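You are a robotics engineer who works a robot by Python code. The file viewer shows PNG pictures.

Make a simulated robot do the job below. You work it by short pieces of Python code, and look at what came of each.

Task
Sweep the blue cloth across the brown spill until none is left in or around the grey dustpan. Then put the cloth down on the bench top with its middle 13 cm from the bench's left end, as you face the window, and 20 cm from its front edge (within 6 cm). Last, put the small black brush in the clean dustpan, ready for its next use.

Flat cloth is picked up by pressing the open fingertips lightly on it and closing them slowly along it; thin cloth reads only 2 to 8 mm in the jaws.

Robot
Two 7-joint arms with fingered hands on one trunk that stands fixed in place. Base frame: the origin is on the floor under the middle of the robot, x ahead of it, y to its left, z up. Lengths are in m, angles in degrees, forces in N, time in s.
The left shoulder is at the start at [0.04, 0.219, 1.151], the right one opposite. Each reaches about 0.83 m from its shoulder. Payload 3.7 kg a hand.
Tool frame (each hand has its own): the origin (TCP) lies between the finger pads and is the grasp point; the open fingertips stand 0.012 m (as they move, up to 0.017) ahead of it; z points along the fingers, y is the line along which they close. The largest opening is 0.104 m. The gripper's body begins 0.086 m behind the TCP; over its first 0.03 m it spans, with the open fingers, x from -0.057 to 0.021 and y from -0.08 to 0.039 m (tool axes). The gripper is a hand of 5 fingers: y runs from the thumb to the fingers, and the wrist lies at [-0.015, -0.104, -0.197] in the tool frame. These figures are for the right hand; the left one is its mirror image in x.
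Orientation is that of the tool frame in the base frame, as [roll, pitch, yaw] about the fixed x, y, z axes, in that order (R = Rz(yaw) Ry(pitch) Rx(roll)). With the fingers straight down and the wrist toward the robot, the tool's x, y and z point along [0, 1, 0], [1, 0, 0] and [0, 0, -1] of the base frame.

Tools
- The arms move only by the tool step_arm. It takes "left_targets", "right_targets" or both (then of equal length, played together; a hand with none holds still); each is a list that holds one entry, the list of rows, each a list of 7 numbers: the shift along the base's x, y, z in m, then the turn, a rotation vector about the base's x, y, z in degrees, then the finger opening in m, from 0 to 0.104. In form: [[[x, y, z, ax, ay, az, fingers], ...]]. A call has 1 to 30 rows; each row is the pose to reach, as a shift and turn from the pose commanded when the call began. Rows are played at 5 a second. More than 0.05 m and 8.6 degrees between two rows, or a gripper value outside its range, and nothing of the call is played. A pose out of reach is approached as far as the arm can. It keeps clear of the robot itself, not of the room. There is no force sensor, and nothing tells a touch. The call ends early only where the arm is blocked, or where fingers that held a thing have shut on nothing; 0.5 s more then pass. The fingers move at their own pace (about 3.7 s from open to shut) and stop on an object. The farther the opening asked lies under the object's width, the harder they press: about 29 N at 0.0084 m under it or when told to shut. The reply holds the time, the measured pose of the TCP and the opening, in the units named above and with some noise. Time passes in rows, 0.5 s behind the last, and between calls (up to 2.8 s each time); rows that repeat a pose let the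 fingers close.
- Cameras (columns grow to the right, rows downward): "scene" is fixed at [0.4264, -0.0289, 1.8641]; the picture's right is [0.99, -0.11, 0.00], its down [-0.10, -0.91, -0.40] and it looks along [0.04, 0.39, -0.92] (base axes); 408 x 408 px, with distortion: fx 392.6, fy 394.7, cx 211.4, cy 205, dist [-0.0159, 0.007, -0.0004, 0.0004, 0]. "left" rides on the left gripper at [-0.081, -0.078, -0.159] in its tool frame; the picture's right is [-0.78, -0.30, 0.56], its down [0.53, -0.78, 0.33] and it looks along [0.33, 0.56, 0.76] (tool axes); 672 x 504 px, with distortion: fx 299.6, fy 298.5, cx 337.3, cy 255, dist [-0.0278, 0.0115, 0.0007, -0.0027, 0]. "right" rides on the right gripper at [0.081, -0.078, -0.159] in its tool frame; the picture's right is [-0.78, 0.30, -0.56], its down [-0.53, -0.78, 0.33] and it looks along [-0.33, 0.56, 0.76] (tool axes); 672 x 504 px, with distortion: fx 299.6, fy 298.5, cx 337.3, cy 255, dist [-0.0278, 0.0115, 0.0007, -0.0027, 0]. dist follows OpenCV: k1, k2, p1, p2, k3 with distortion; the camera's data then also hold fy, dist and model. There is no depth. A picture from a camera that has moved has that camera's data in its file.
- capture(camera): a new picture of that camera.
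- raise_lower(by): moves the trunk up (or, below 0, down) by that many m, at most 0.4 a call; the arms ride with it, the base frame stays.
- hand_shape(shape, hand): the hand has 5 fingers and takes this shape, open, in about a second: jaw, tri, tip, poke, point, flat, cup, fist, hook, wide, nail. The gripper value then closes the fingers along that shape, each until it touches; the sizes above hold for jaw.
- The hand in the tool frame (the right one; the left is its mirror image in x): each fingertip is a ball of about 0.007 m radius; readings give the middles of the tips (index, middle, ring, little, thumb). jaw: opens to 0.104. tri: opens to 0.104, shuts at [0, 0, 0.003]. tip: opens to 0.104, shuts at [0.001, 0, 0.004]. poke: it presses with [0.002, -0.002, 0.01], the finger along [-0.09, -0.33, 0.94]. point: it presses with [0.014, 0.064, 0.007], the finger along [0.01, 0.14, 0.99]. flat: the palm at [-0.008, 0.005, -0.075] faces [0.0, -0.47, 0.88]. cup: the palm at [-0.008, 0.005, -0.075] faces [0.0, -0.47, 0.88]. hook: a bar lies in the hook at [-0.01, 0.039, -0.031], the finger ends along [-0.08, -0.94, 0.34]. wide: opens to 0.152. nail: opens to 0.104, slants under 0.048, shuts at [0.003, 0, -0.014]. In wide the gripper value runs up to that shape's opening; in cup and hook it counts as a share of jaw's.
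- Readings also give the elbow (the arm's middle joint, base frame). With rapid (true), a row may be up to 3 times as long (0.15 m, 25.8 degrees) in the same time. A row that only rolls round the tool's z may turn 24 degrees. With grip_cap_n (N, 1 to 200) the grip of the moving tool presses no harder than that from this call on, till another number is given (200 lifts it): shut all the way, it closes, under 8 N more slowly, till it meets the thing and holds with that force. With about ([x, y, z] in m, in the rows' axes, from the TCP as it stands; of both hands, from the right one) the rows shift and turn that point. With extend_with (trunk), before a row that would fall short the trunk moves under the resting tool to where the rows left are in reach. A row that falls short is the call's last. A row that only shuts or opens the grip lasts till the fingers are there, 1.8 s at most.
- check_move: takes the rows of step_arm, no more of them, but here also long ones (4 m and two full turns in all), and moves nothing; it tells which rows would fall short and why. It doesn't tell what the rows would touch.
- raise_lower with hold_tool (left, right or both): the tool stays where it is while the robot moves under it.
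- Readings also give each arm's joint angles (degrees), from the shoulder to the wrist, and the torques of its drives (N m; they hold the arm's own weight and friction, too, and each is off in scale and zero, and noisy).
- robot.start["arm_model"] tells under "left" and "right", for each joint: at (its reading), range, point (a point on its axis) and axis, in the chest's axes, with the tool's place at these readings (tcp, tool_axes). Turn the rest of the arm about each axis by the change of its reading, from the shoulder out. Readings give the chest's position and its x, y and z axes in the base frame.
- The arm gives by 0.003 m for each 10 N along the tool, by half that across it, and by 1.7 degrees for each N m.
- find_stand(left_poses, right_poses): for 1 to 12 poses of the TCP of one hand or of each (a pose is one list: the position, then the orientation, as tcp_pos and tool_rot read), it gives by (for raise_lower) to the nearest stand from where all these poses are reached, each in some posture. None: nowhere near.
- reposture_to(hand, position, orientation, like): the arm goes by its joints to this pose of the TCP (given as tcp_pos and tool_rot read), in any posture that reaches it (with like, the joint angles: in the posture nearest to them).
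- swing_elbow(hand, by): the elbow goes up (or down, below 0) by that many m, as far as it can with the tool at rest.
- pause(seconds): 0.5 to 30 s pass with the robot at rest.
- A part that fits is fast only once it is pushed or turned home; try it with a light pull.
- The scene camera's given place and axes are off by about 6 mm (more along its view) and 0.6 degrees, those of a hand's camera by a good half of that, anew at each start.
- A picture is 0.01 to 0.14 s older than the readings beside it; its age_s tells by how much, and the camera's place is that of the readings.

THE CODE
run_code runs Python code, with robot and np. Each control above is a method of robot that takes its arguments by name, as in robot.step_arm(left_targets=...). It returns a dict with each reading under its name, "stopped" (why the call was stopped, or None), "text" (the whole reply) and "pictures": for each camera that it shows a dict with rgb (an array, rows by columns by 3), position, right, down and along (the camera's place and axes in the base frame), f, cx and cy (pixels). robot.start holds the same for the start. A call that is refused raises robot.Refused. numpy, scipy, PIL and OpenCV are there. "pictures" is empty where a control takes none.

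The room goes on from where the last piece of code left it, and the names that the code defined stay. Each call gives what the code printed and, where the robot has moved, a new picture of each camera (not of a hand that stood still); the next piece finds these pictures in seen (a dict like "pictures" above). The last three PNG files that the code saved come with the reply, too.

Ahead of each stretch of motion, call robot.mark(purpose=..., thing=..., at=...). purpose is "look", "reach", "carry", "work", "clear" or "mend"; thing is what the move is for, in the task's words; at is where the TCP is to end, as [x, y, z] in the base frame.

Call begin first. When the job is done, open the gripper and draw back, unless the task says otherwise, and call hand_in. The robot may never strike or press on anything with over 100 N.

Request:
begin()

```text
The code runs in /workdir/runs/start0.
time: 0.0
left_tcp_pos: [0.2768, 0.3958, 1.2082]
left_tool_rot: [179.9, 0.0, 90.1]
left_gripper_width: 0.1035
left_shape: jaw
left_fingertips: [[-0.0058, 0.0578, 0.0027], [0.0101, 0.0592, 0.004], [0.0283, 0.0605, -0.0002], [0.0432, 0.0574, -0.0184], [-0.0003, -0.0595, 0.0023]]
left_joint angles: [51.8, 118.2, -8.3, 118.9, 117.6, -83.8, 21.7]
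left_joint torques: [0.66, 4.67, 6.67, -4.72, -0.23, 1.07, 0.06]
left_elbow: [-0.0635, 0.4994, 1.2584]
right_tcp_pos: [0.3569, 0.0444, 1.1629]
right_tool_rot: [180.0, 0.1, 90.0]
right_gripper_width: 0.1035
right_shape: jaw
right_fingertips: [[0.0064, 0.0586, 0.0027], [-0.0111, 0.0589, 0.0037], [-0.0281, 0.059, 0.0001], [-0.043, 0.0567, -0.0193], [-0.0002, -0.0588, 0.0019]]
right_joint angles: [136.6, 12.1, -92.0, 109.0, -81.1, 86.9, -83.4]
right_joint torques: [7.25, 3.07, 4.5, -4.15, -1.02, 0.04, -0.04]
right_elbow: [0.2573, -0.265, 1.3791]
trunk travel left (down, up): [-0.388, 0.084]
chest position: [0.0008, 0.0016, 1.1499]
chest axes: [[1.0, 0.0, -0.0002], [0.0, 1.0, -0.0019], [0.0002, 0.0019, 1.0]]
at 0 s; pictures: scene, right, left
```

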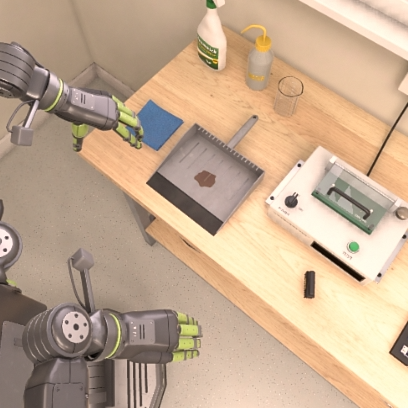

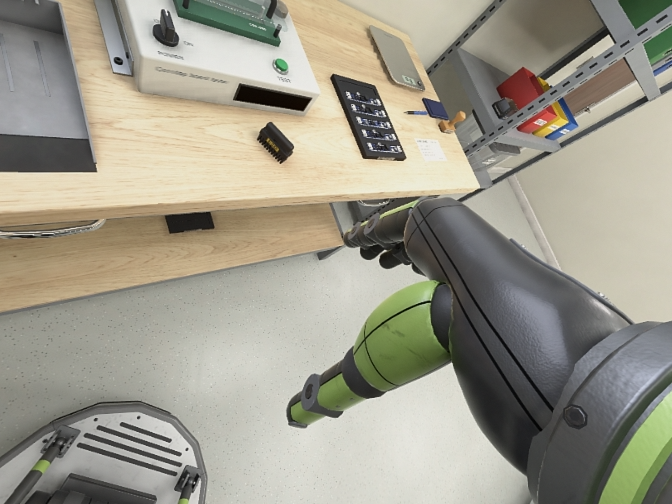

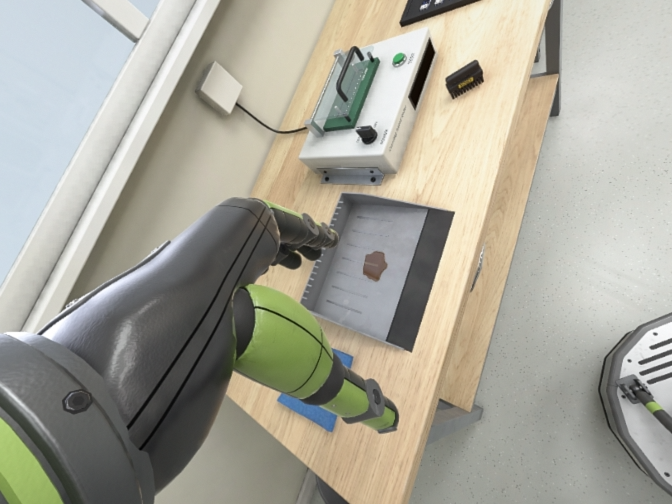

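```python
import cv2, json
from PIL import Image
S=robot.start
print(S.keys())
for k,p in S['pictures'].items():
    print(k,{a:(b if a!='rgb' else b.shape) for a,b in p.items()})
print(S['arm_model'])
P0=S['pictures']
def up(p,box=None,s=3,name='a.png'):
    im=Image.fromarray(p['rgb'])
    if box: im=im.crop(box)
    im=im.resize((int(im.width*s),int(im.height*s)),Image.BICUBIC); im.save(name)
up(P0['scene'],None,3,'s.png')
up(P0['left'],None,2,'l.png')
up(P0['right'],None,2,'r.png')
```

```text
dict_keys(['stopped', 'text', 'time', 'left_tcp_pos', 'left_tool_rot', 'left_gripper_width', 'left_shape', 'left_fingertips', 'left_joint angles', 'left_joint torques', 'left_elbow', 'right_tcp_pos', 'right_tool_rot', 'right_gripper_width', 'right_shape', 'right_fingertips', 'right_joint angles', 'right_joint torques', 'right_elbow', 'trunk travel left (down, up)', 'chest position', 'chest axes', 'pictures', 'arm_model'])
scene {'position': array([ 0.4264, -0.0289,  1.8641]), 'right': array([ 0.9944, -0.1058,  0.    ]), 'down': array([-0.0971, -0.9128, -0.3967]), 'along': array([ 0.042 ,  0.3945, -0.9179]), 'f': 392.6, 'cx': 211.4, 'cy': 205.0, 'fy': 394.7, 'dist': array([-0.0159,  0.007 , -0.0004,  0.0004,  0.    ]), 'model': 'radial', 'age_s': 0.042, 'rgb': (408, 408, 3)}
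right {'position': array([0.2792, 0.1268, 1.3202]), 'right': array([ 0.297 , -0.776 ,  0.5565]), 'down': array([-0.777 , -0.5351, -0.3315]), 'along': array([ 0.555 , -0.334 , -0.7618]), 'f': 299.6, 'cx': 337.3, 'cy': 255.0, 'fy': 298.5, 'dist': array([-0.0278,  0.0115,  0.0007, -0.0027,  0.    ]), 'model': 'radial', 'age_s': 0.039, 'rgb': (504, 672, 3)}
left {'position': array([0.1975, 0.3147, 1.3684]), 'right': array([-0.2934, -0.7783, -0.5551]), 'down': array([-0.7776,  0.5321, -0.3351]), 'along': array([ 0.5562,  0.3333, -0.7613]), 'f': 299.6, 'cx': 337.3, 'cy': 255.0, 'fy': 298.5, 'dist': array([-0.0278,  0.0115,  0.0007, -0.0027,  0.    ]), 'model': 'radial', 'age_s': 0.025, 'rgb': (504, 672, 3)}
{'left': {'at': [51.82, 118.21, -8.29, 118.88, 117.64, -83.82, 21.7], 'range': [[-66.0, 170.0], [-23.0, 147.0], [-147.0, 147.0], [2.0, 144.0], [-164.0, 164.0], [-115.0, 115.0], [-172.0, 172.0]], 'point': [[0.0398, 0.1484, 0.0009], [0.0398, 0.2169, 0.001], [0.0044, 0.3007, 0.029], [-0.0639, 0.4976, 0.1082], [0.0117, 0.4793, 0.1642], [0.1714, 0.4062, 0.2579], [0.2046, 0.4064, 0.2141]], 'axis': [[0.0, -1.0, -0.0019], [0.618, -0.0015, 0.7862], [0.3716, -0.8807, -0.2938], [0.5965, 0.469, -0.6513], [-0.8024, 0.3669, -0.4707], [-0.2929, -0.9293, -0.2251], [-0.6034, -0.003, 0.7974]], 'slides': [False, False, False, False, False, False, False], 'tcp': [0.2763, 0.3919, 0.0609], 'tool_axes': [[-0.0021, 1.0, 0.0022], [1.0, 0.002, 0.002], [0.002, 0.0022, -1.0]]}, 'right': {'at': [136.61, 12.08, -91.99, 109.03, -81.11, 86.94, -83.41], 'range': [[-66.0, 170.0], [-23.0, 147.0], [-147.0, 147.0], [2.0, 144.0], [-164.0, 164.0], [-115.0, 115.0], [-172.0, 172.0]], 'point': [[0.0398, -0.1529, 0.0003], [0.0398, -0.2214, 0.0002], [0.1037, -0.2414, 0.0678], [0.2562, -0.2687, 0.2281], [0.2644, -0.1733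, 0.2322], [0.2526, 0.0243, 0.2106], [0.2857, 0.0244, 0.1666]], 'axis': [[0.0, -1.0, -0.0019], [0.7269, 0.0013, -0.6868], [0.6716, -0.2107, 0.7103], [-0.7214, 0.0326, 0.6917], [-0.0593, 0.9923, -0.1087], [-0.7932, -0.113, -0.5984], [0.602, 0.0023, -0.7985]], 'slides': [False, False, False, False, False, False, False], 'tcp': [0.3571, 0.0398, 0.0134], 'tool_axes': [[0.0, 1.0, 0.0029], [1.0, 0.0, 0.0003], [0.0003, 0.0029, -1.0]]}}
at 0 s; pictures: s.png, l.png, r.png
```

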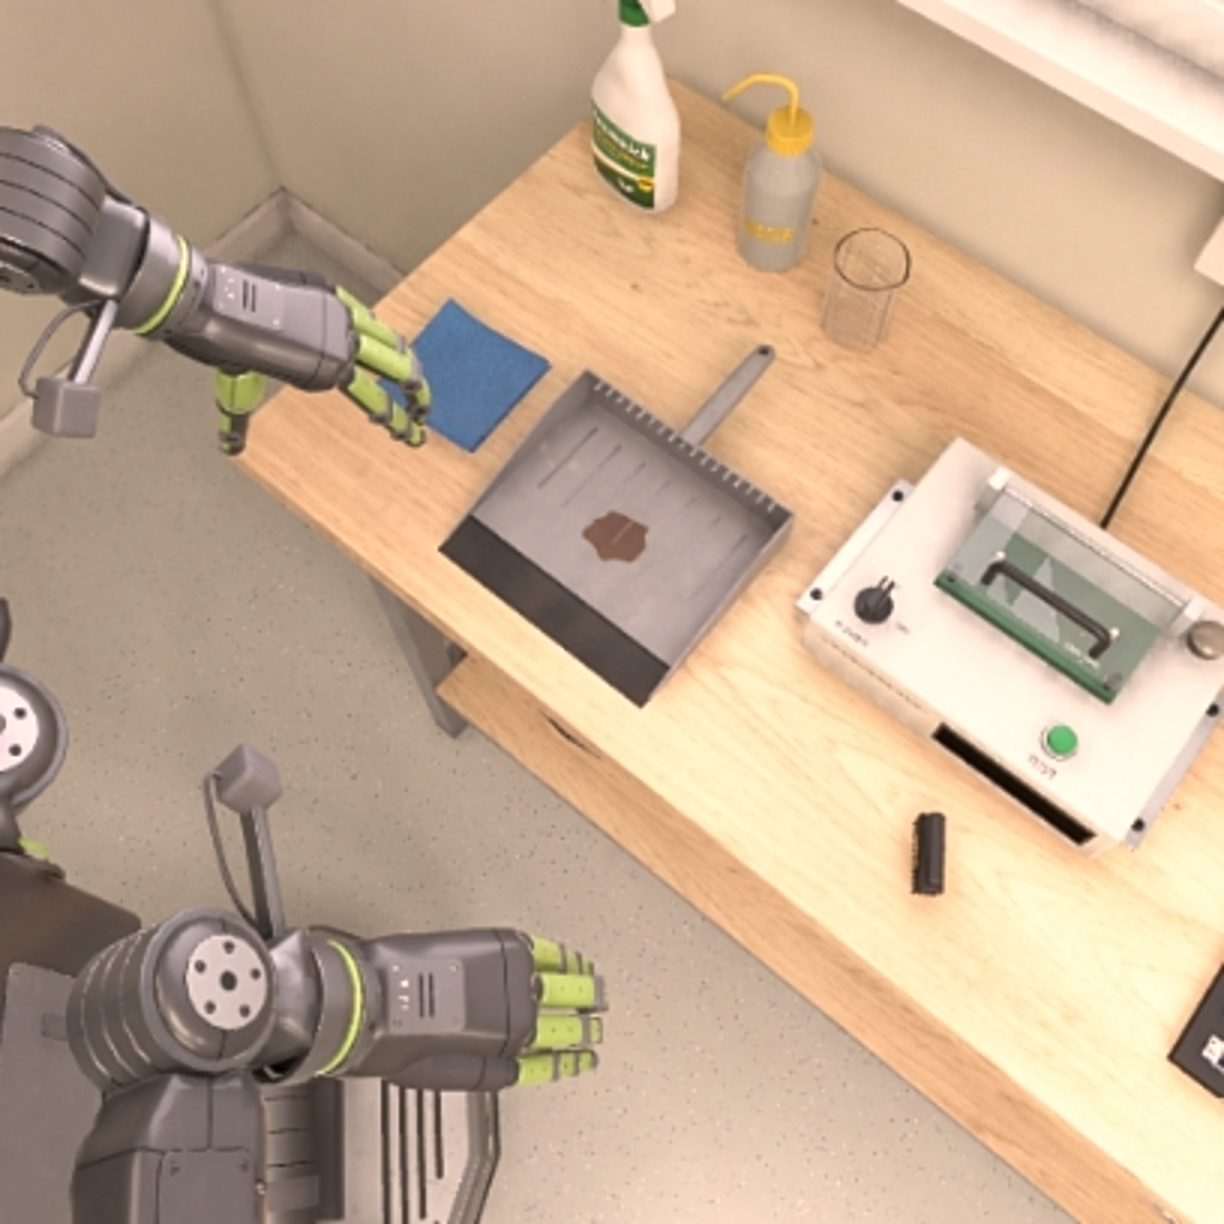

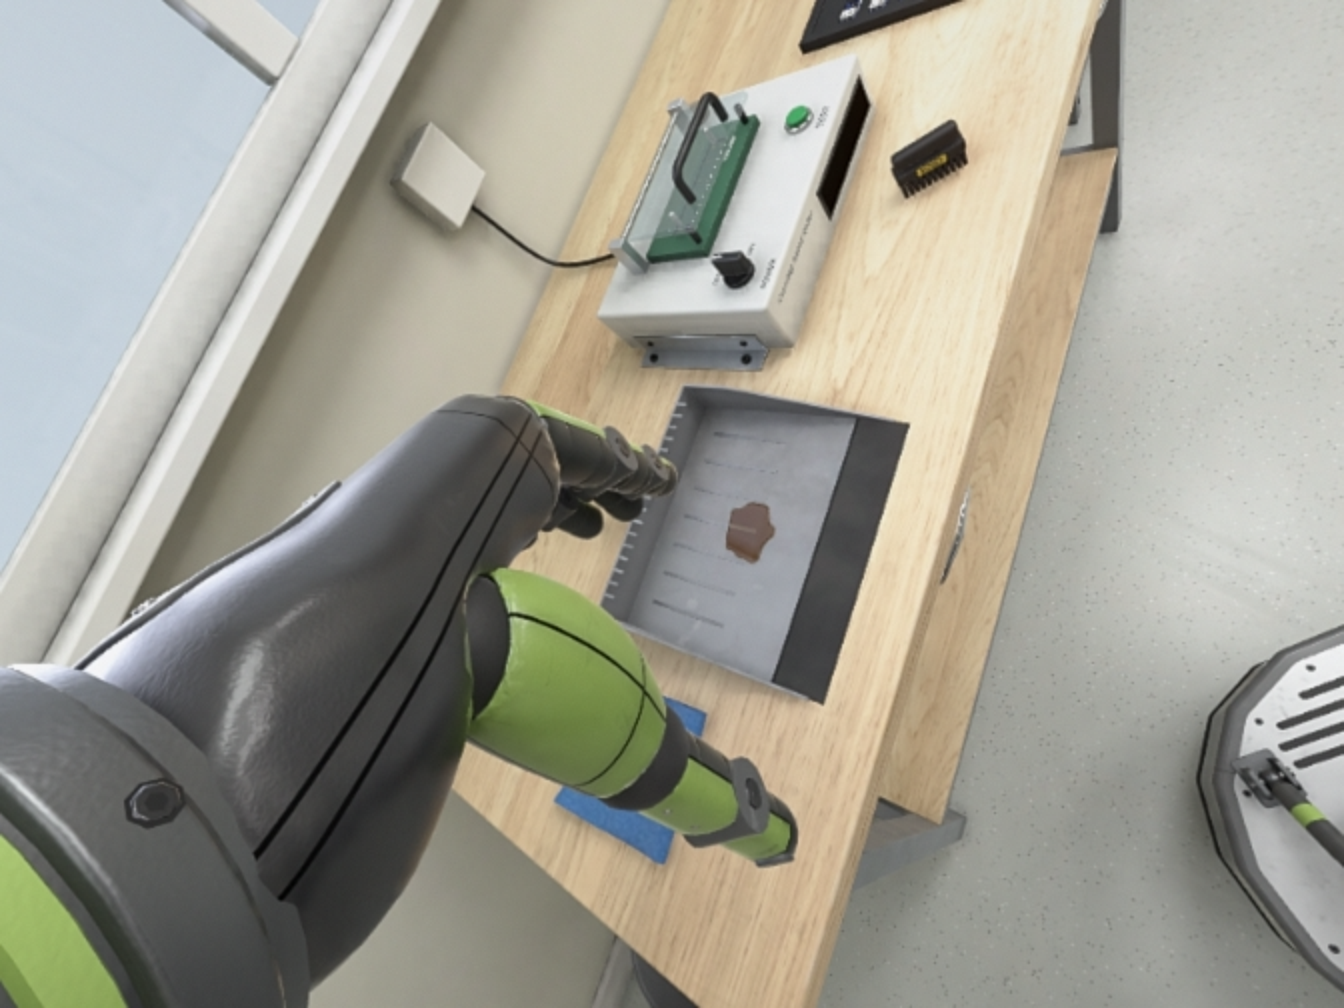

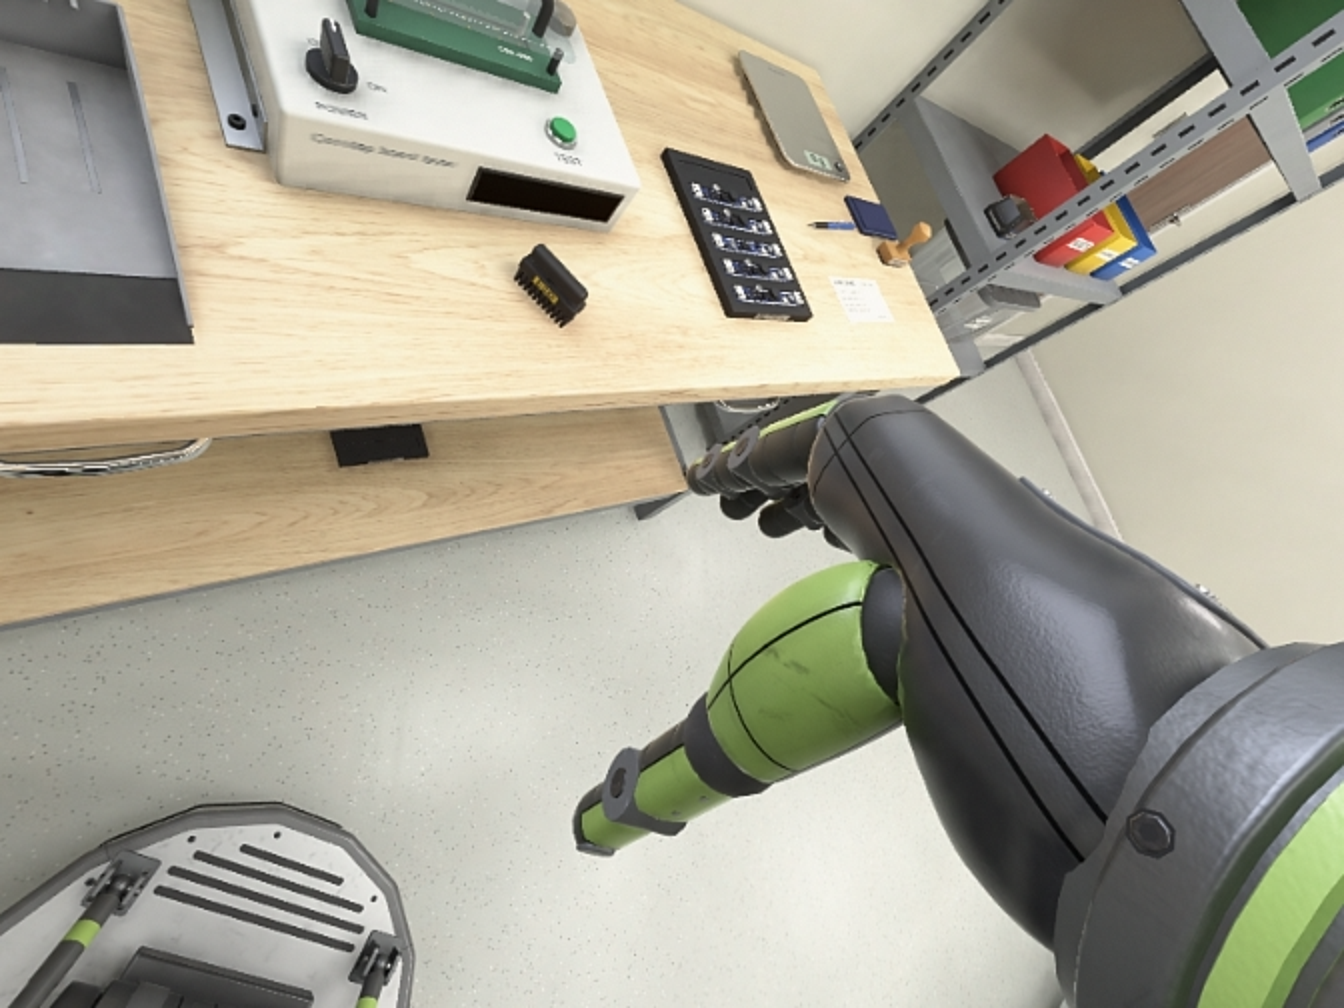

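```python
from scipy.spatial.transform import Rotation as Rot
def Kd(p): return np.array([[p['f'],0,p['cx']],[0,p['fy'],p['cy']],[0,0,1.]]), np.array(p['dist'],float)
def Rc(p): return np.array([p['right'],p['down'],p['along']],float).T
def ray(p,uv):
    K,d=Kd(p); n=cv2.undistortPoints(np.array(uv,float).reshape(1,1,2),K,d).ravel()
    v=Rc(p)@np.array([n[0],n[1],1.]); return np.array(p['position'],float),v/np.linalg.norm(v)
def onz(p,uv,z):
    o,v=ray(p,uv); return o+v*(z-o[2])/v[2]
def proj(p,X):
    K,d=Kd(p); X=np.atleast_2d(np.array(X,float)); c=(X-p['position'])@Rc(p)
    return cv2.projectPoints(c.reshape(-1,1,3),np.zeros(3),np.zeros(3),K,d)[0].reshape(-1,2)
def tri(*obs):
    A=np.zeros((3,3));b=np.zeros(3);rs=[]
    for p,uv in obs:
        o,v=ray(p,uv);M=np.eye(3)-np.outer(v,v);A+=M;b+=M@o;rs.append((o,M))
    X=np.linalg.solve(A,b); return X,[round(float(np.linalg.norm(M@(X-o))),4) for o,M in rs]
np.set_printoptions(precision=4,suppress=True)
def u(x,y,s): return ((x+.5)/s-.5,(y+.5)/s-.5)
sc,lc,rc=P0['scene'],P0['left'],P0['right']
print('pan FR',tri((sc,u(641,708,3)),(lc,u(909,424,2)),(rc,u(193,343,2))))
print('pan FL',tri((sc,u(438,549,3)),(lc,u(824,704,2))))
print('pan BR top',tri((sc,u(794,515,3)),(lc,u(684,387,2))))
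print('lip R',tri((sc,u(669,666,3)),(lc,u(857,418,2)),(rc,u(178,279,2))))
print('green btn',tri((sc,u(1062,739,3)),(lc,u(797,117,2)),(rc,u(564,130,2))))
print('cloth FR',tri((sc,u(472,452,3)),(lc,u(706,713,2))))
print('spill',tri((sc,u(616,536,3)),(lc,u(750,531,2))))
print('tray corner',tri((sc,u(1169,1056,3)),(lc,u(801,50,2)),(rc,u(726,316,2))))
up(sc,(120,80,280,250),7,'s.png')
up(lc,(270,170,470,380),6,'l.png')
up(rc,(0,0,160,200),6,'r.png')
```

```text
pan FR (array([0.4669, 0.2897, 0.9202]), [0.003, 0.0023, 0.0045])
pan FL (array([0.3001, 0.4547, 0.9247]), [0.0031, 0.0031])
pan BR top (array([0.6149, 0.4391, 0.9591]), [0.0009, 0.0009])
lip R (array([0.4949, 0.3202, 0.9271]), [0.0048, 0.0021, 0.0062])
green btn (array([0.7844, 0.2074, 0.9909]), [0.0013, 0.001, 0.0023])
cloth FR (array([0.3357, 0.5532, 0.9202]), [0.0033, 0.0033])
spill (array([0.4596, 0.4517, 0.9231]), [0.0027, 0.0027])
tray corner (array([0.8279, 0.0413, 0.9648]), [0.0669, 0.13, 0.0657])
at 0 s; pictures: s.png, l.png, r.png
```

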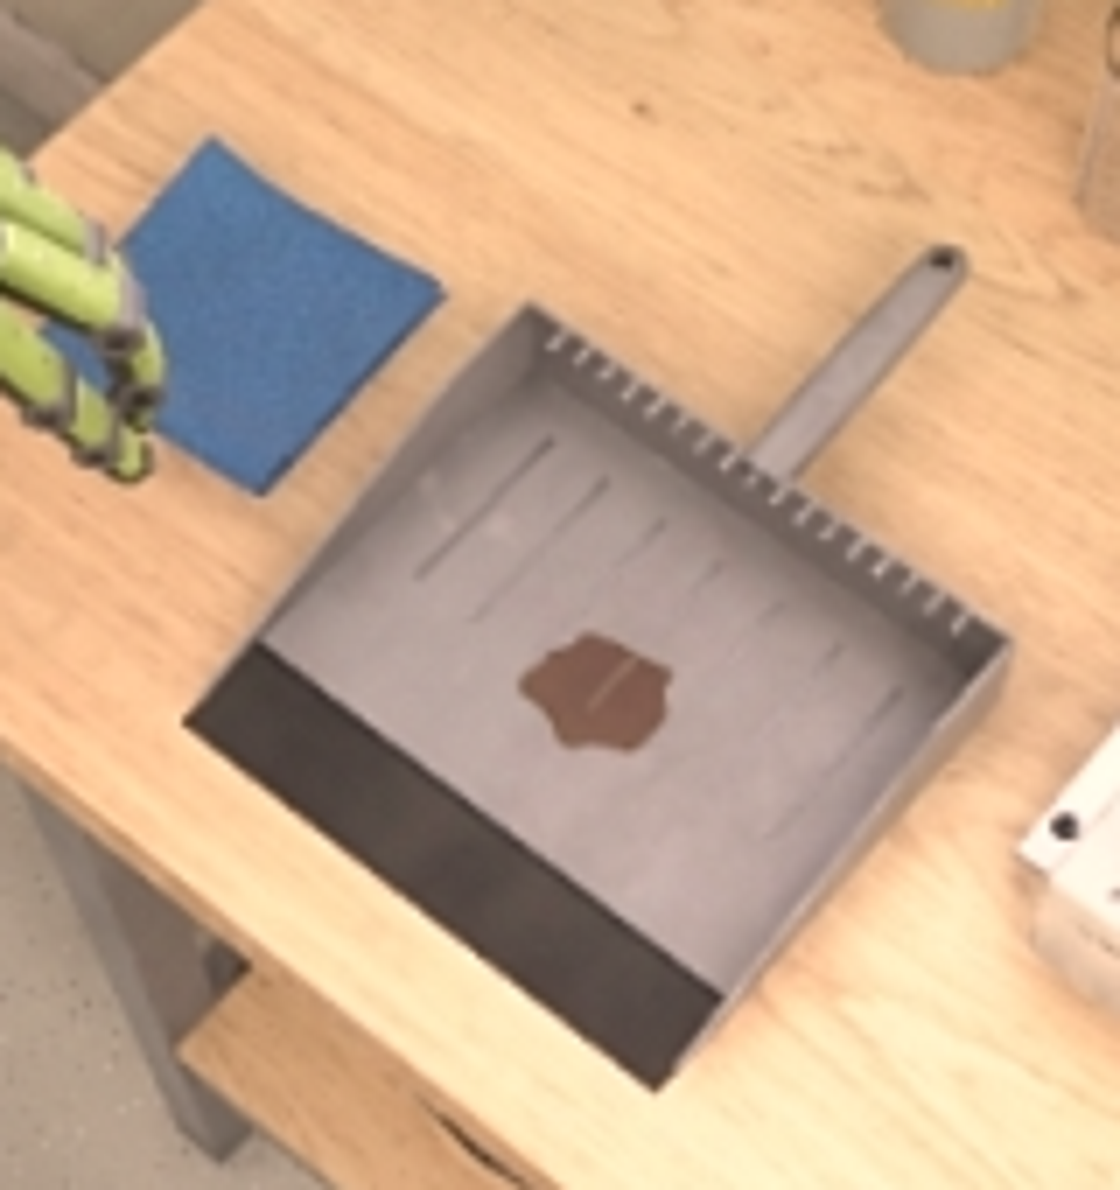

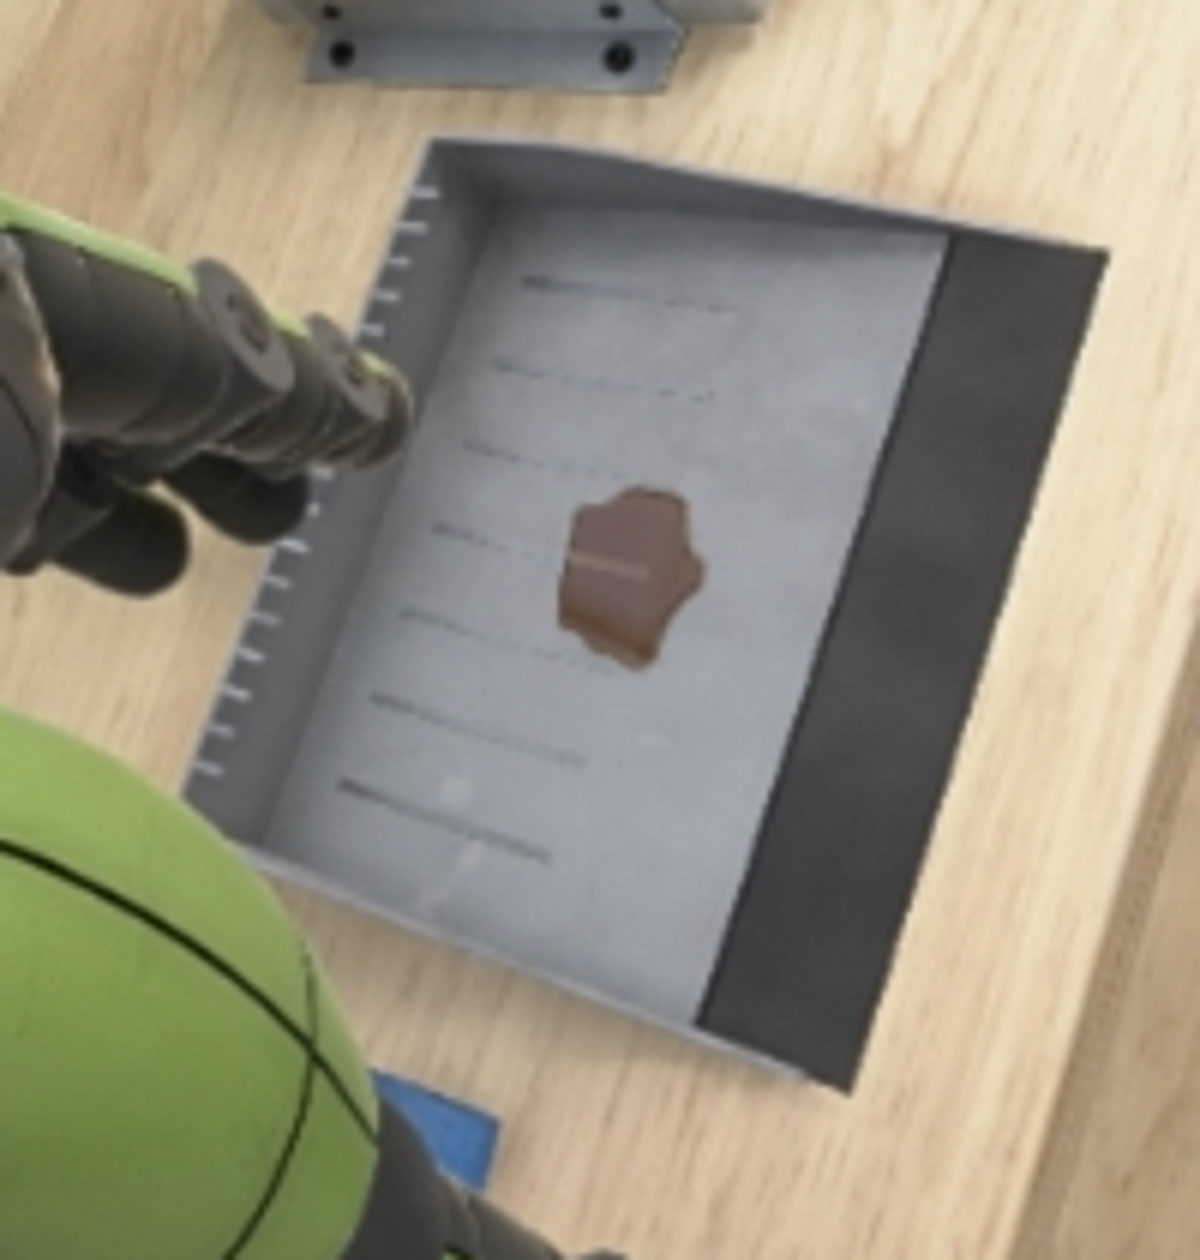

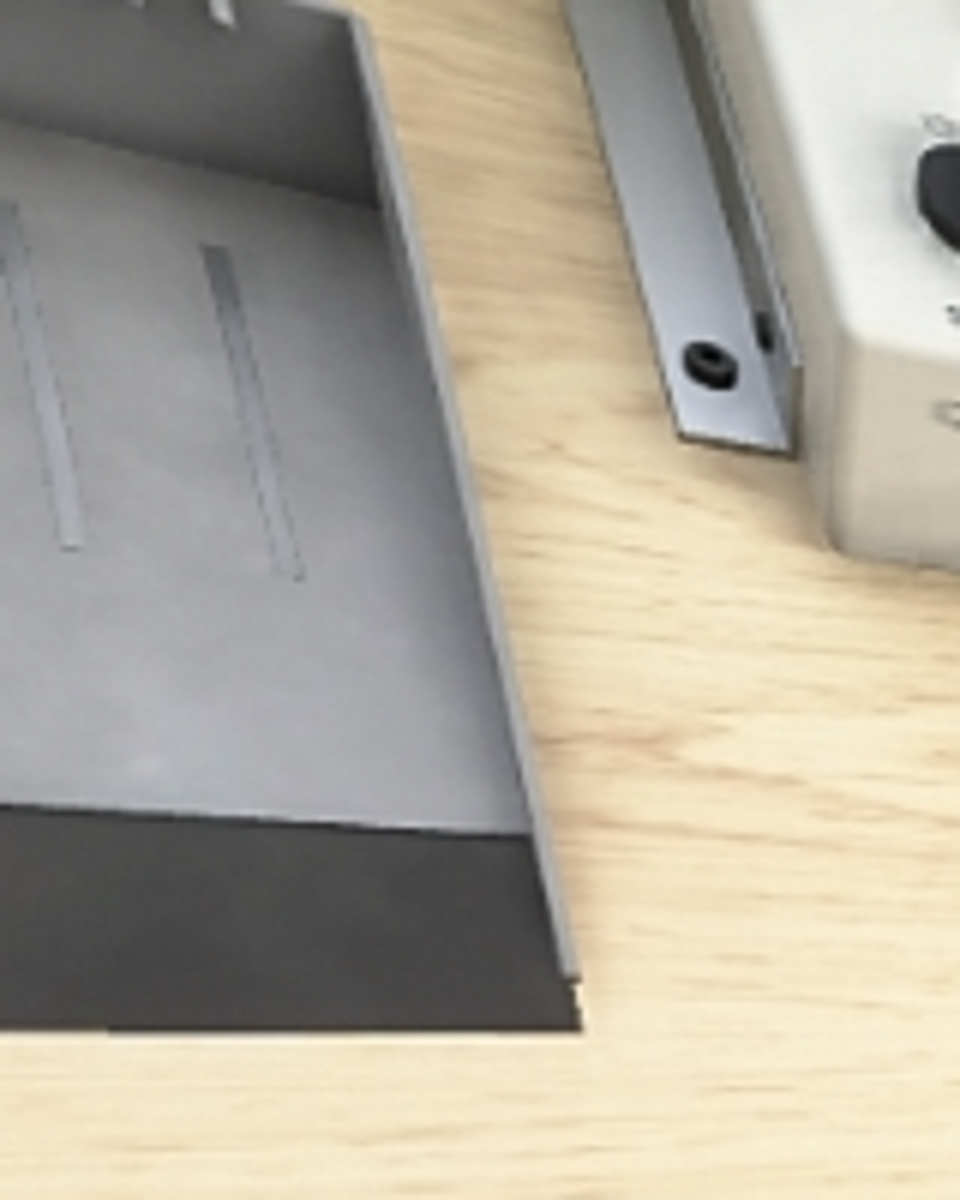

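```python
Z=0.92
for n,uv in dict(corner=u(234,456,3),frontA=u(600,722,3),frontB=u(1180,1218,3),leftA=u(590,117,3),leftB=u(400,278,3),back1=u(680,80,3),back2=u(1180,385,3),
  c1=u(451,298,3),c2=u(552,366,3),c3=u(472,452,3),c4=u(378,382,3),panFR=u(641,708,3),panFL=u(438,549,3),spill=u(616,536,3),brush=u(929,853,3)).items(): print(n,onz(sc,uv,Z))
for n,uv in dict(c3=u(706,713,2),c4=u(665,864,2),c1=u(554,799,2),f1=u(800,1000,2),f2=u(1085,30,2),l1=u(455,795,2),l2=u(695,1005,2),panFR=u(909,424,2),panFL=u(824,704,2),spill=u(750,531,2)).items(): print('L',n,onz(lc,uv,Z))
for n,uv in dict(panFR=u(193,343,2),f1=u(0,420,2),f2=u(958,375,2)).items(): print('R',n,onz(rc,uv,Z))
up(sc,(280,255,340,315),14,'s.png')
up(lc,(430,45,500,115),12,'l.png')
up(rc,(240,105,310,175),12,'r.png')
```

```text
corner [0.1157 0.5765 0.92  ]
frontA [0.4299 0.2839 0.92  ]
frontB [ 0.8095 -0.1315  0.92  ]
leftA [0.4826 0.9576 0.92  ]
leftB [0.2748 0.7652 0.92  ]
back1 [0.5849 1.0006 0.92  ]
back2 [1.0132 0.5598 0.92  ]
c1 [0.3244 0.7351 0.92  ]
c2 [0.4176 0.6444 0.92  ]
c3 [0.3362 0.5571 0.92  ]
c4 [0.2506 0.6439 0.92  ]
panFR [0.4656 0.2926 0.92  ]
panFL [0.3008 0.4602 0.92  ]
spill [0.4607 0.4562 0.92  ]
brush [0.6828 0.1463 0.92  ]
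L c3 [0.3346 0.5497 0.92  ]
L c4 [0.2433 0.6269 0.92  ]
L c1 [0.329  0.7286 0.92  ]
L f1 [0.1383 0.5506 0.92  ]
L f2 [ 0.7049 -0.0192  0.92  ]
L l1 [0.3799 0.8617 0.92  ]
L l2 [0.1526 0.6321 0.92  ]
L panFR [0.4645 0.2903 0.92  ]
L panFL [0.2994 0.4532 0.92  ]
L spill [0.4598 0.45   0.92  ]
R panFR [0.4705 0.2868 0.92  ]
R f1 [0.3798 0.3145 0.92  ]
R f2 [ 1.1131 -0.4276  0.92  ]
at 0 s; pictures: s.png, l.png, r.png
```

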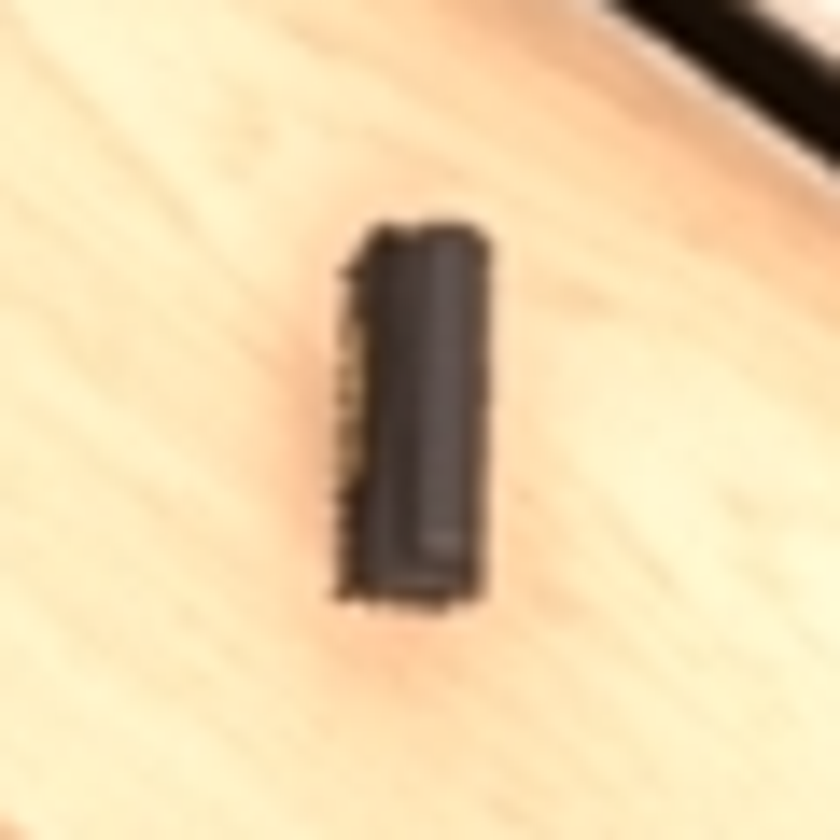

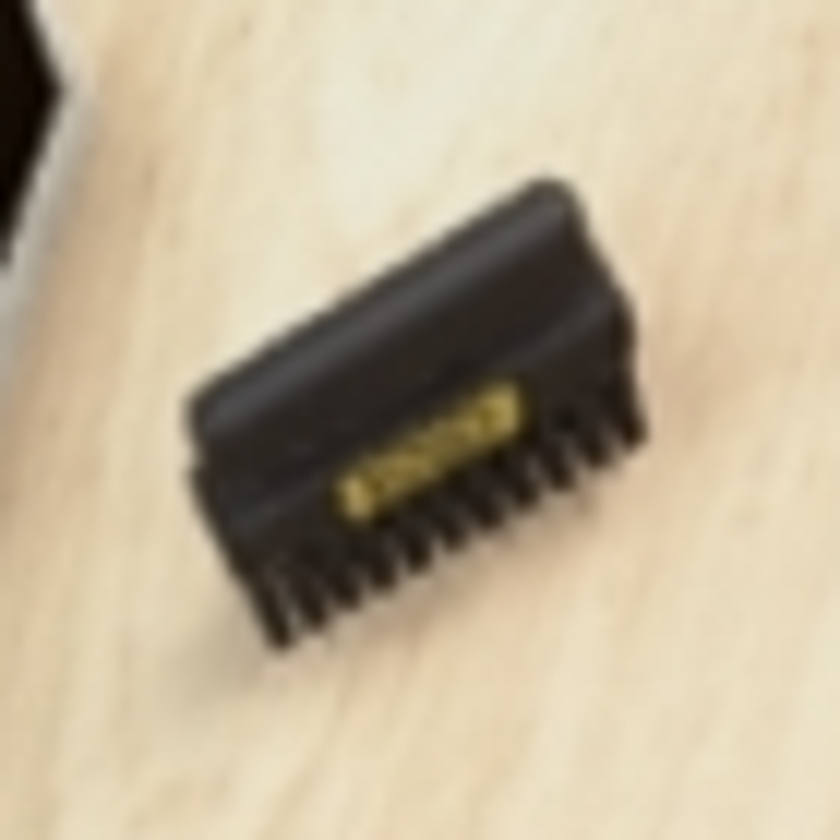

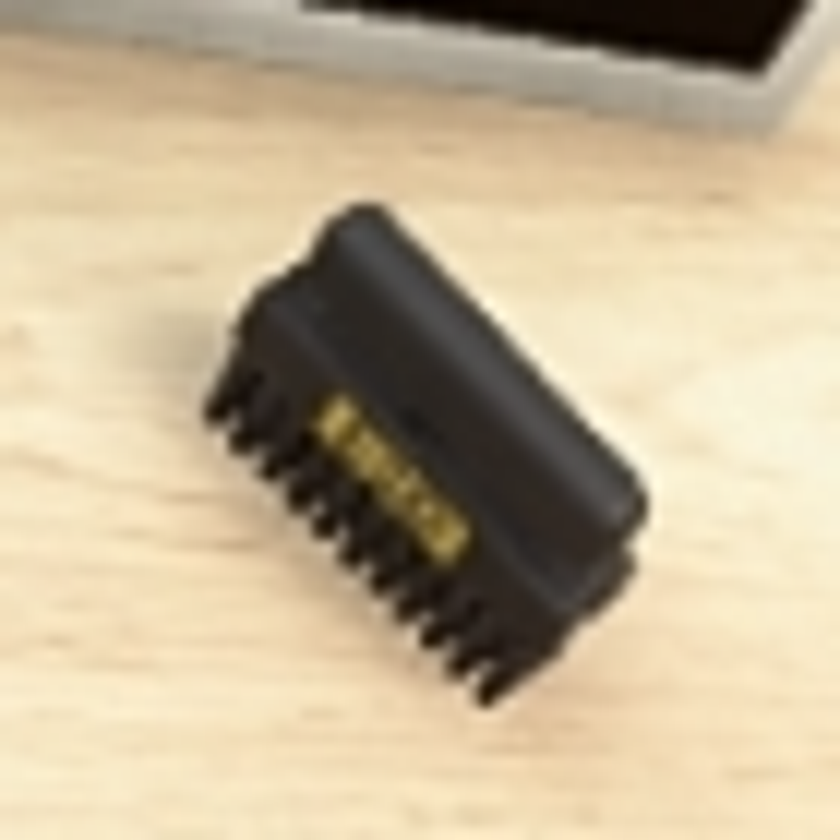

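```python
from scipy.spatial.transform import Slerp
def RR(rpy): return Rot.from_euler('xyz',rpy,degrees=True)
cmd={h:dict(p=np.array(S[h+'_tcp_pos'],float),R=RR(S[h+'_tool_rot']),g=0.104) for h in('left','right')}
last=S; LOG=[]
def torows(h,poses):
    c=cmd[h]; return [[*map(float,np.array(p)-c['p']),*map(float,(R*c['R'].inv()).as_rotvec(degrees=True)),float(g)] for p,R,g in poses]
def ease(n):
    t=np.arange(1,n+1)/n; return t*t*(3-2*t)
def bez(pts,t):
    P=[np.array(p,float) for p in pts]
    while len(P)>1: P=[a+(b-a)*t for a,b in zip(P[:-1],P[1:])]
    return P[0]
def path(h,pts,R=None,g=None,n=10,frm=None):
    p0,R0,g0=frm if frm else (cmd[h]['p'],cmd[h]['R'],cmd[h]['g'])
    R=R0 if R is None else R; g=g0 if g is None else g
    sl=Slerp([0,1],Rot.concatenate([R0,R]))
    return [(bez([p0]+list(pts),t),sl(min(t,1)),g0+(g-g0)*(i+1)/n) for i,t in enumerate(ease(n))]
def play(left=None,right=None,show=True,**kw):
    global last
    a={}
    if left: a['left_targets']=[torows('left',left)]
    if right: a['right_targets']=[torows('right',right)]
    r=robot.step_arm(**a,**kw); last=r
    for h,ps in(('left',left),('right',right)):
        if ps:
            cmd[h]=dict(p=np.array(ps[-1][0],float),R=ps[-1][1],g=ps[-1][2])
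            if show: print(h,'t',r['time'],'cmd',cmd[h]['p'],'is',r[h+'_tcp_pos'],r[h+'_tool_rot'],'w',r[h+'_gripper_width'],'\n  q',r[h+'_joint angles'],'tau',r[h+'_joint torques'],'elbow',r[h+'_elbow'])
    if r['stopped']: print('STOPPED',r['stopped'],r['text'])
    LOG.append(r); return r
def chk(h,poses): print(robot.check_move(**{h+'_targets':[torows(h,poses)]})['text'])
def fk(h,r,q=None):
    m=S['arm_model'][h]; q=np.array(r[h+'_joint angles'] if q is None else q)-m['at']
    pts=[np.array(p,float) for p in m['point']]+[np.array(m['tcp'],float)]; ax=[np.array(a,float) for a in m['axis']]
    for i in range(7):
        Q=Rot.from_rotvec(ax[i]/np.linalg.norm(ax[i])*np.radians(q[i]))
        for j in range(i+1,8):
            pts[j]=pts[i]+Q.apply(pts[j]-pts[i])
            if j<7: ax[j]=Q.apply(ax[j])
    A=np.array(r['chest axes']).T; o=np.array(r['chest position'])
    pts=[o+A@p for p in pts]; ax=[A@a for a in ax]
    J=np.array([np.cross(ax[i],pts[7]-pts[i]) for i in range(7)])
    return pts,ax,J
e1=np.array([0.705,-0.709,0]);e1/=np.linalg.norm(e1);e2=np.array([-e1[1],e1[0],0]);ez=np.array([0,0,1.])
print('room corner',onz(sc,u(292,232,3),0),onz(sc,u(0,478,3),0))
R135=RR([180,0,135])
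chk('left',[([0.331,0.640,1.0],R135,.07),([0.331,0.640,0.93],R135,.07),([0.331,0.640,1.05],R135,.07),([0.46,0.452,1.05],R135,.07),([0.46,0.452,0.93],R135,.07),([0.51,0.40,0.93],R135,.07),([0.41,0.40,0.93],R135,.07),([0.41,0.50,0.93],R135,.07)])
chk('right',[([0.675,0.14,1.05],RR([180,0,83]),.07),([0.675,0.14,0.95],RR([180,0,83]),.07),([0.675,0.14,1.05],RR([180,0,83]),.07),([0.47,0.44,1.05],RR([180,0,135]),.07),([0.47,0.44,0.95],RR([180,0,135]),.07)])
def c(box,s,x,y): return (box[0]+(x+.5)/s-.5,box[1]+(y+.5)/s-.5)
print('brush top far',tri((sc,c((280,255),14,450,238)),(lc,c((430,45),12,205,405)),(rc,c((240,105),12,358,222))))
print('brush top near',tri((sc,c((280,255),14,443,548)),(lc,c((430,45),12,556,198)),(rc,c((240,105),12,630,505))))
print('bristle far',tri((sc,c((280,255),14,343,272)),(lc,c((430,45),12,277,645)),(rc,c((240,105),12,210,415))))
print('bristle near',tri((sc,c((280,255),14,338,595)),(lc,c((430,45),12,640,438)),(rc,c((240,105),12,485,702))))
```

```text
room corner [-0.0865  1.6775  0.    ] [-0.6121  1.1659  0.    ]
every row is in reach
left fingertips at the last pose, as now bent (base frame): [[0.455, 0.536, 0.929], [0.444, 0.549, 0.928], [0.432, 0.562, 0.932], [0.42, 0.57, 0.951], [0.368, 0.458, 0.93]]
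right hand would fall short: row 1, 2, 3, 4, 5 (row 1: joint 2 at its end (1 is at the shoulder); short by 0.044 m and 1.0 degrees; no clear posture reaches the last pose from here; with extend_with the robot looks for a place from which the rows are in reach)
right fingertips at the last pose, as now bent (base frame): [[0.507, 0.484, 0.947], [0.52, 0.473, 0.946], [0.532, 0.461, 0.95], [0.541, 0.449, 0.969], [0.429, 0.397, 0.948]]
brush top far (array([0.6839, 0.1669, 0.9602]), [0.0006, 0.0012, 0.0011])
brush top near (array([0.6723, 0.1169, 0.96  ]), [0.0007, 0.0011, 0.001])
bristle far (array([0.6754, 0.1711, 0.9213]), [0.0009, 0.0015, 0.002])
bristle near (array([0.6635, 0.1172, 0.9207]), [0.0006, 0.0009, 0.001])
at 0 s; pictures: scene
```

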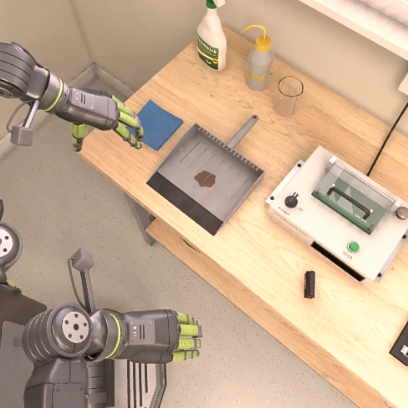

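```python
R77=RR([180,0,77])
chk('left',[([0.34,0.63,1.05],R135,.07),([0.678,0.142,1.05],R77,.07),([0.678,0.142,0.945],R77,.07),([0.678,0.142,1.03],R77,.07),([0.47,0.44,1.03],RR([180,0,120]),.07),([0.47,0.44,0.95],RR([180,0,120]),.07)])
print(robot.find_stand(right_poses=[[0.678,0.142,0.948,180,0,77],[0.678,0.142,1.03,180,0,77],[0.47,0.44,0.95,180,0,135],[0.47,0.44,1.03,180,0,135]])['text'])
print(robot.find_stand(left_poses=[[0.678,0.142,0.948,180,0,77],[0.678,0.142,1.03,180,0,77],[0.47,0.44,0.95,180,0,135],[0.331,0.64,.93,180,0,135]])['text'])
```

```text
every row is in reach
left fingertips at the last pose, as now bent (base frame): [[0.523, 0.463, 0.949], [0.515, 0.479, 0.948], [0.508, 0.494, 0.952], [0.498, 0.505, 0.971], [0.419, 0.41, 0.95]]
by: None
by: 0.0
at 0 s; pictures: scene
```

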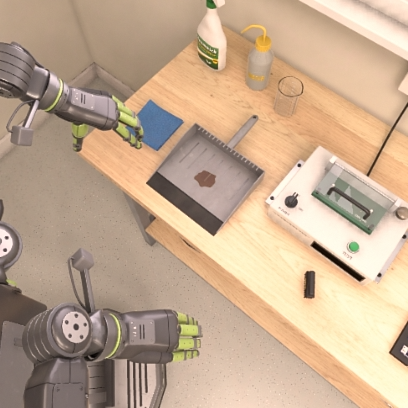

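```python
robot.mark(purpose='reach',thing='blue cloth',at=[0.332,0.638,0.935])
r=play(left=path('left',[[0.325,0.61,1.14],[0.332,0.638,0.985]],R135,0.07,n=14))
print(r['left_fingertips'],r['chest position'])
print(r['pictures'].keys())
```

```text
left t 3.9 cmd [0.332 0.638 0.985] is [0.3335, 0.6373, 0.9854] [-179.9, 0.2, 134.8] w 0.0716 
  q [50.8, 113.2, -59.3, 103.2, 75.4, -53.3, 49.1] tau [1.96, 6.97, 10.08, -2.78, -0.41, 0.62, 0.08] elbow [-0.0384, 0.5179, 1.2269]
[[-0.0056, 0.0426, 0.0045], [0.0102, 0.0425, 0.0036], [0.0267, 0.0423, 0.0001], [0.0423, 0.0425, -0.0114], [0.0002, -0.0429, 0.0034]] [0.0013, 0.0028, 1.1509]
dict_keys([])
at 4 s; pictures: scene, left
```

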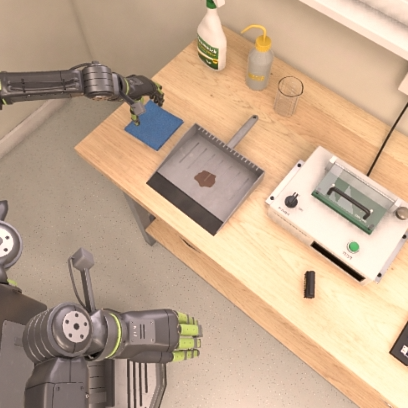

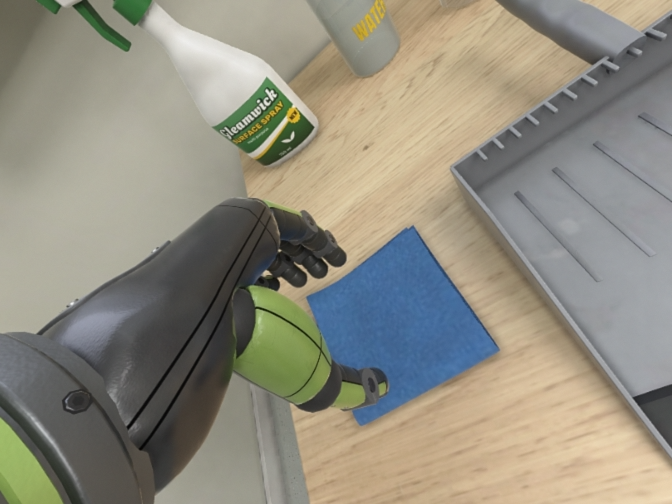

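```python
P1=dict(seen); l1=P1['left']; s1=P1['scene']
print({a:b for a,b in l1.items() if a!='rgb'})
up(l1,(290,200,530,440),5,'l.png')
up(l1,(432,100,672,440),4,'r.png')
up(lc,(260,320,420,450),7,'s.png')
```

```text
{'position': array([0.3336, 0.5237, 1.1453]), 'right': array([ 0.339 , -0.7605, -0.5539]), 'down': array([-0.9273, -0.1705, -0.3334]), 'along': array([ 0.1591,  0.6265, -0.763 ]), 'f': 299.6, 'cx': 337.3, 'cy': 255.0, 'fy': 298.5, 'dist': array([-0.0278,  0.0115,  0.0007, -0.0027,  0.    ]), 'model': 'radial', 'age_s': 0.052}
at 4 s; pictures: l.png, r.png, s.png
```

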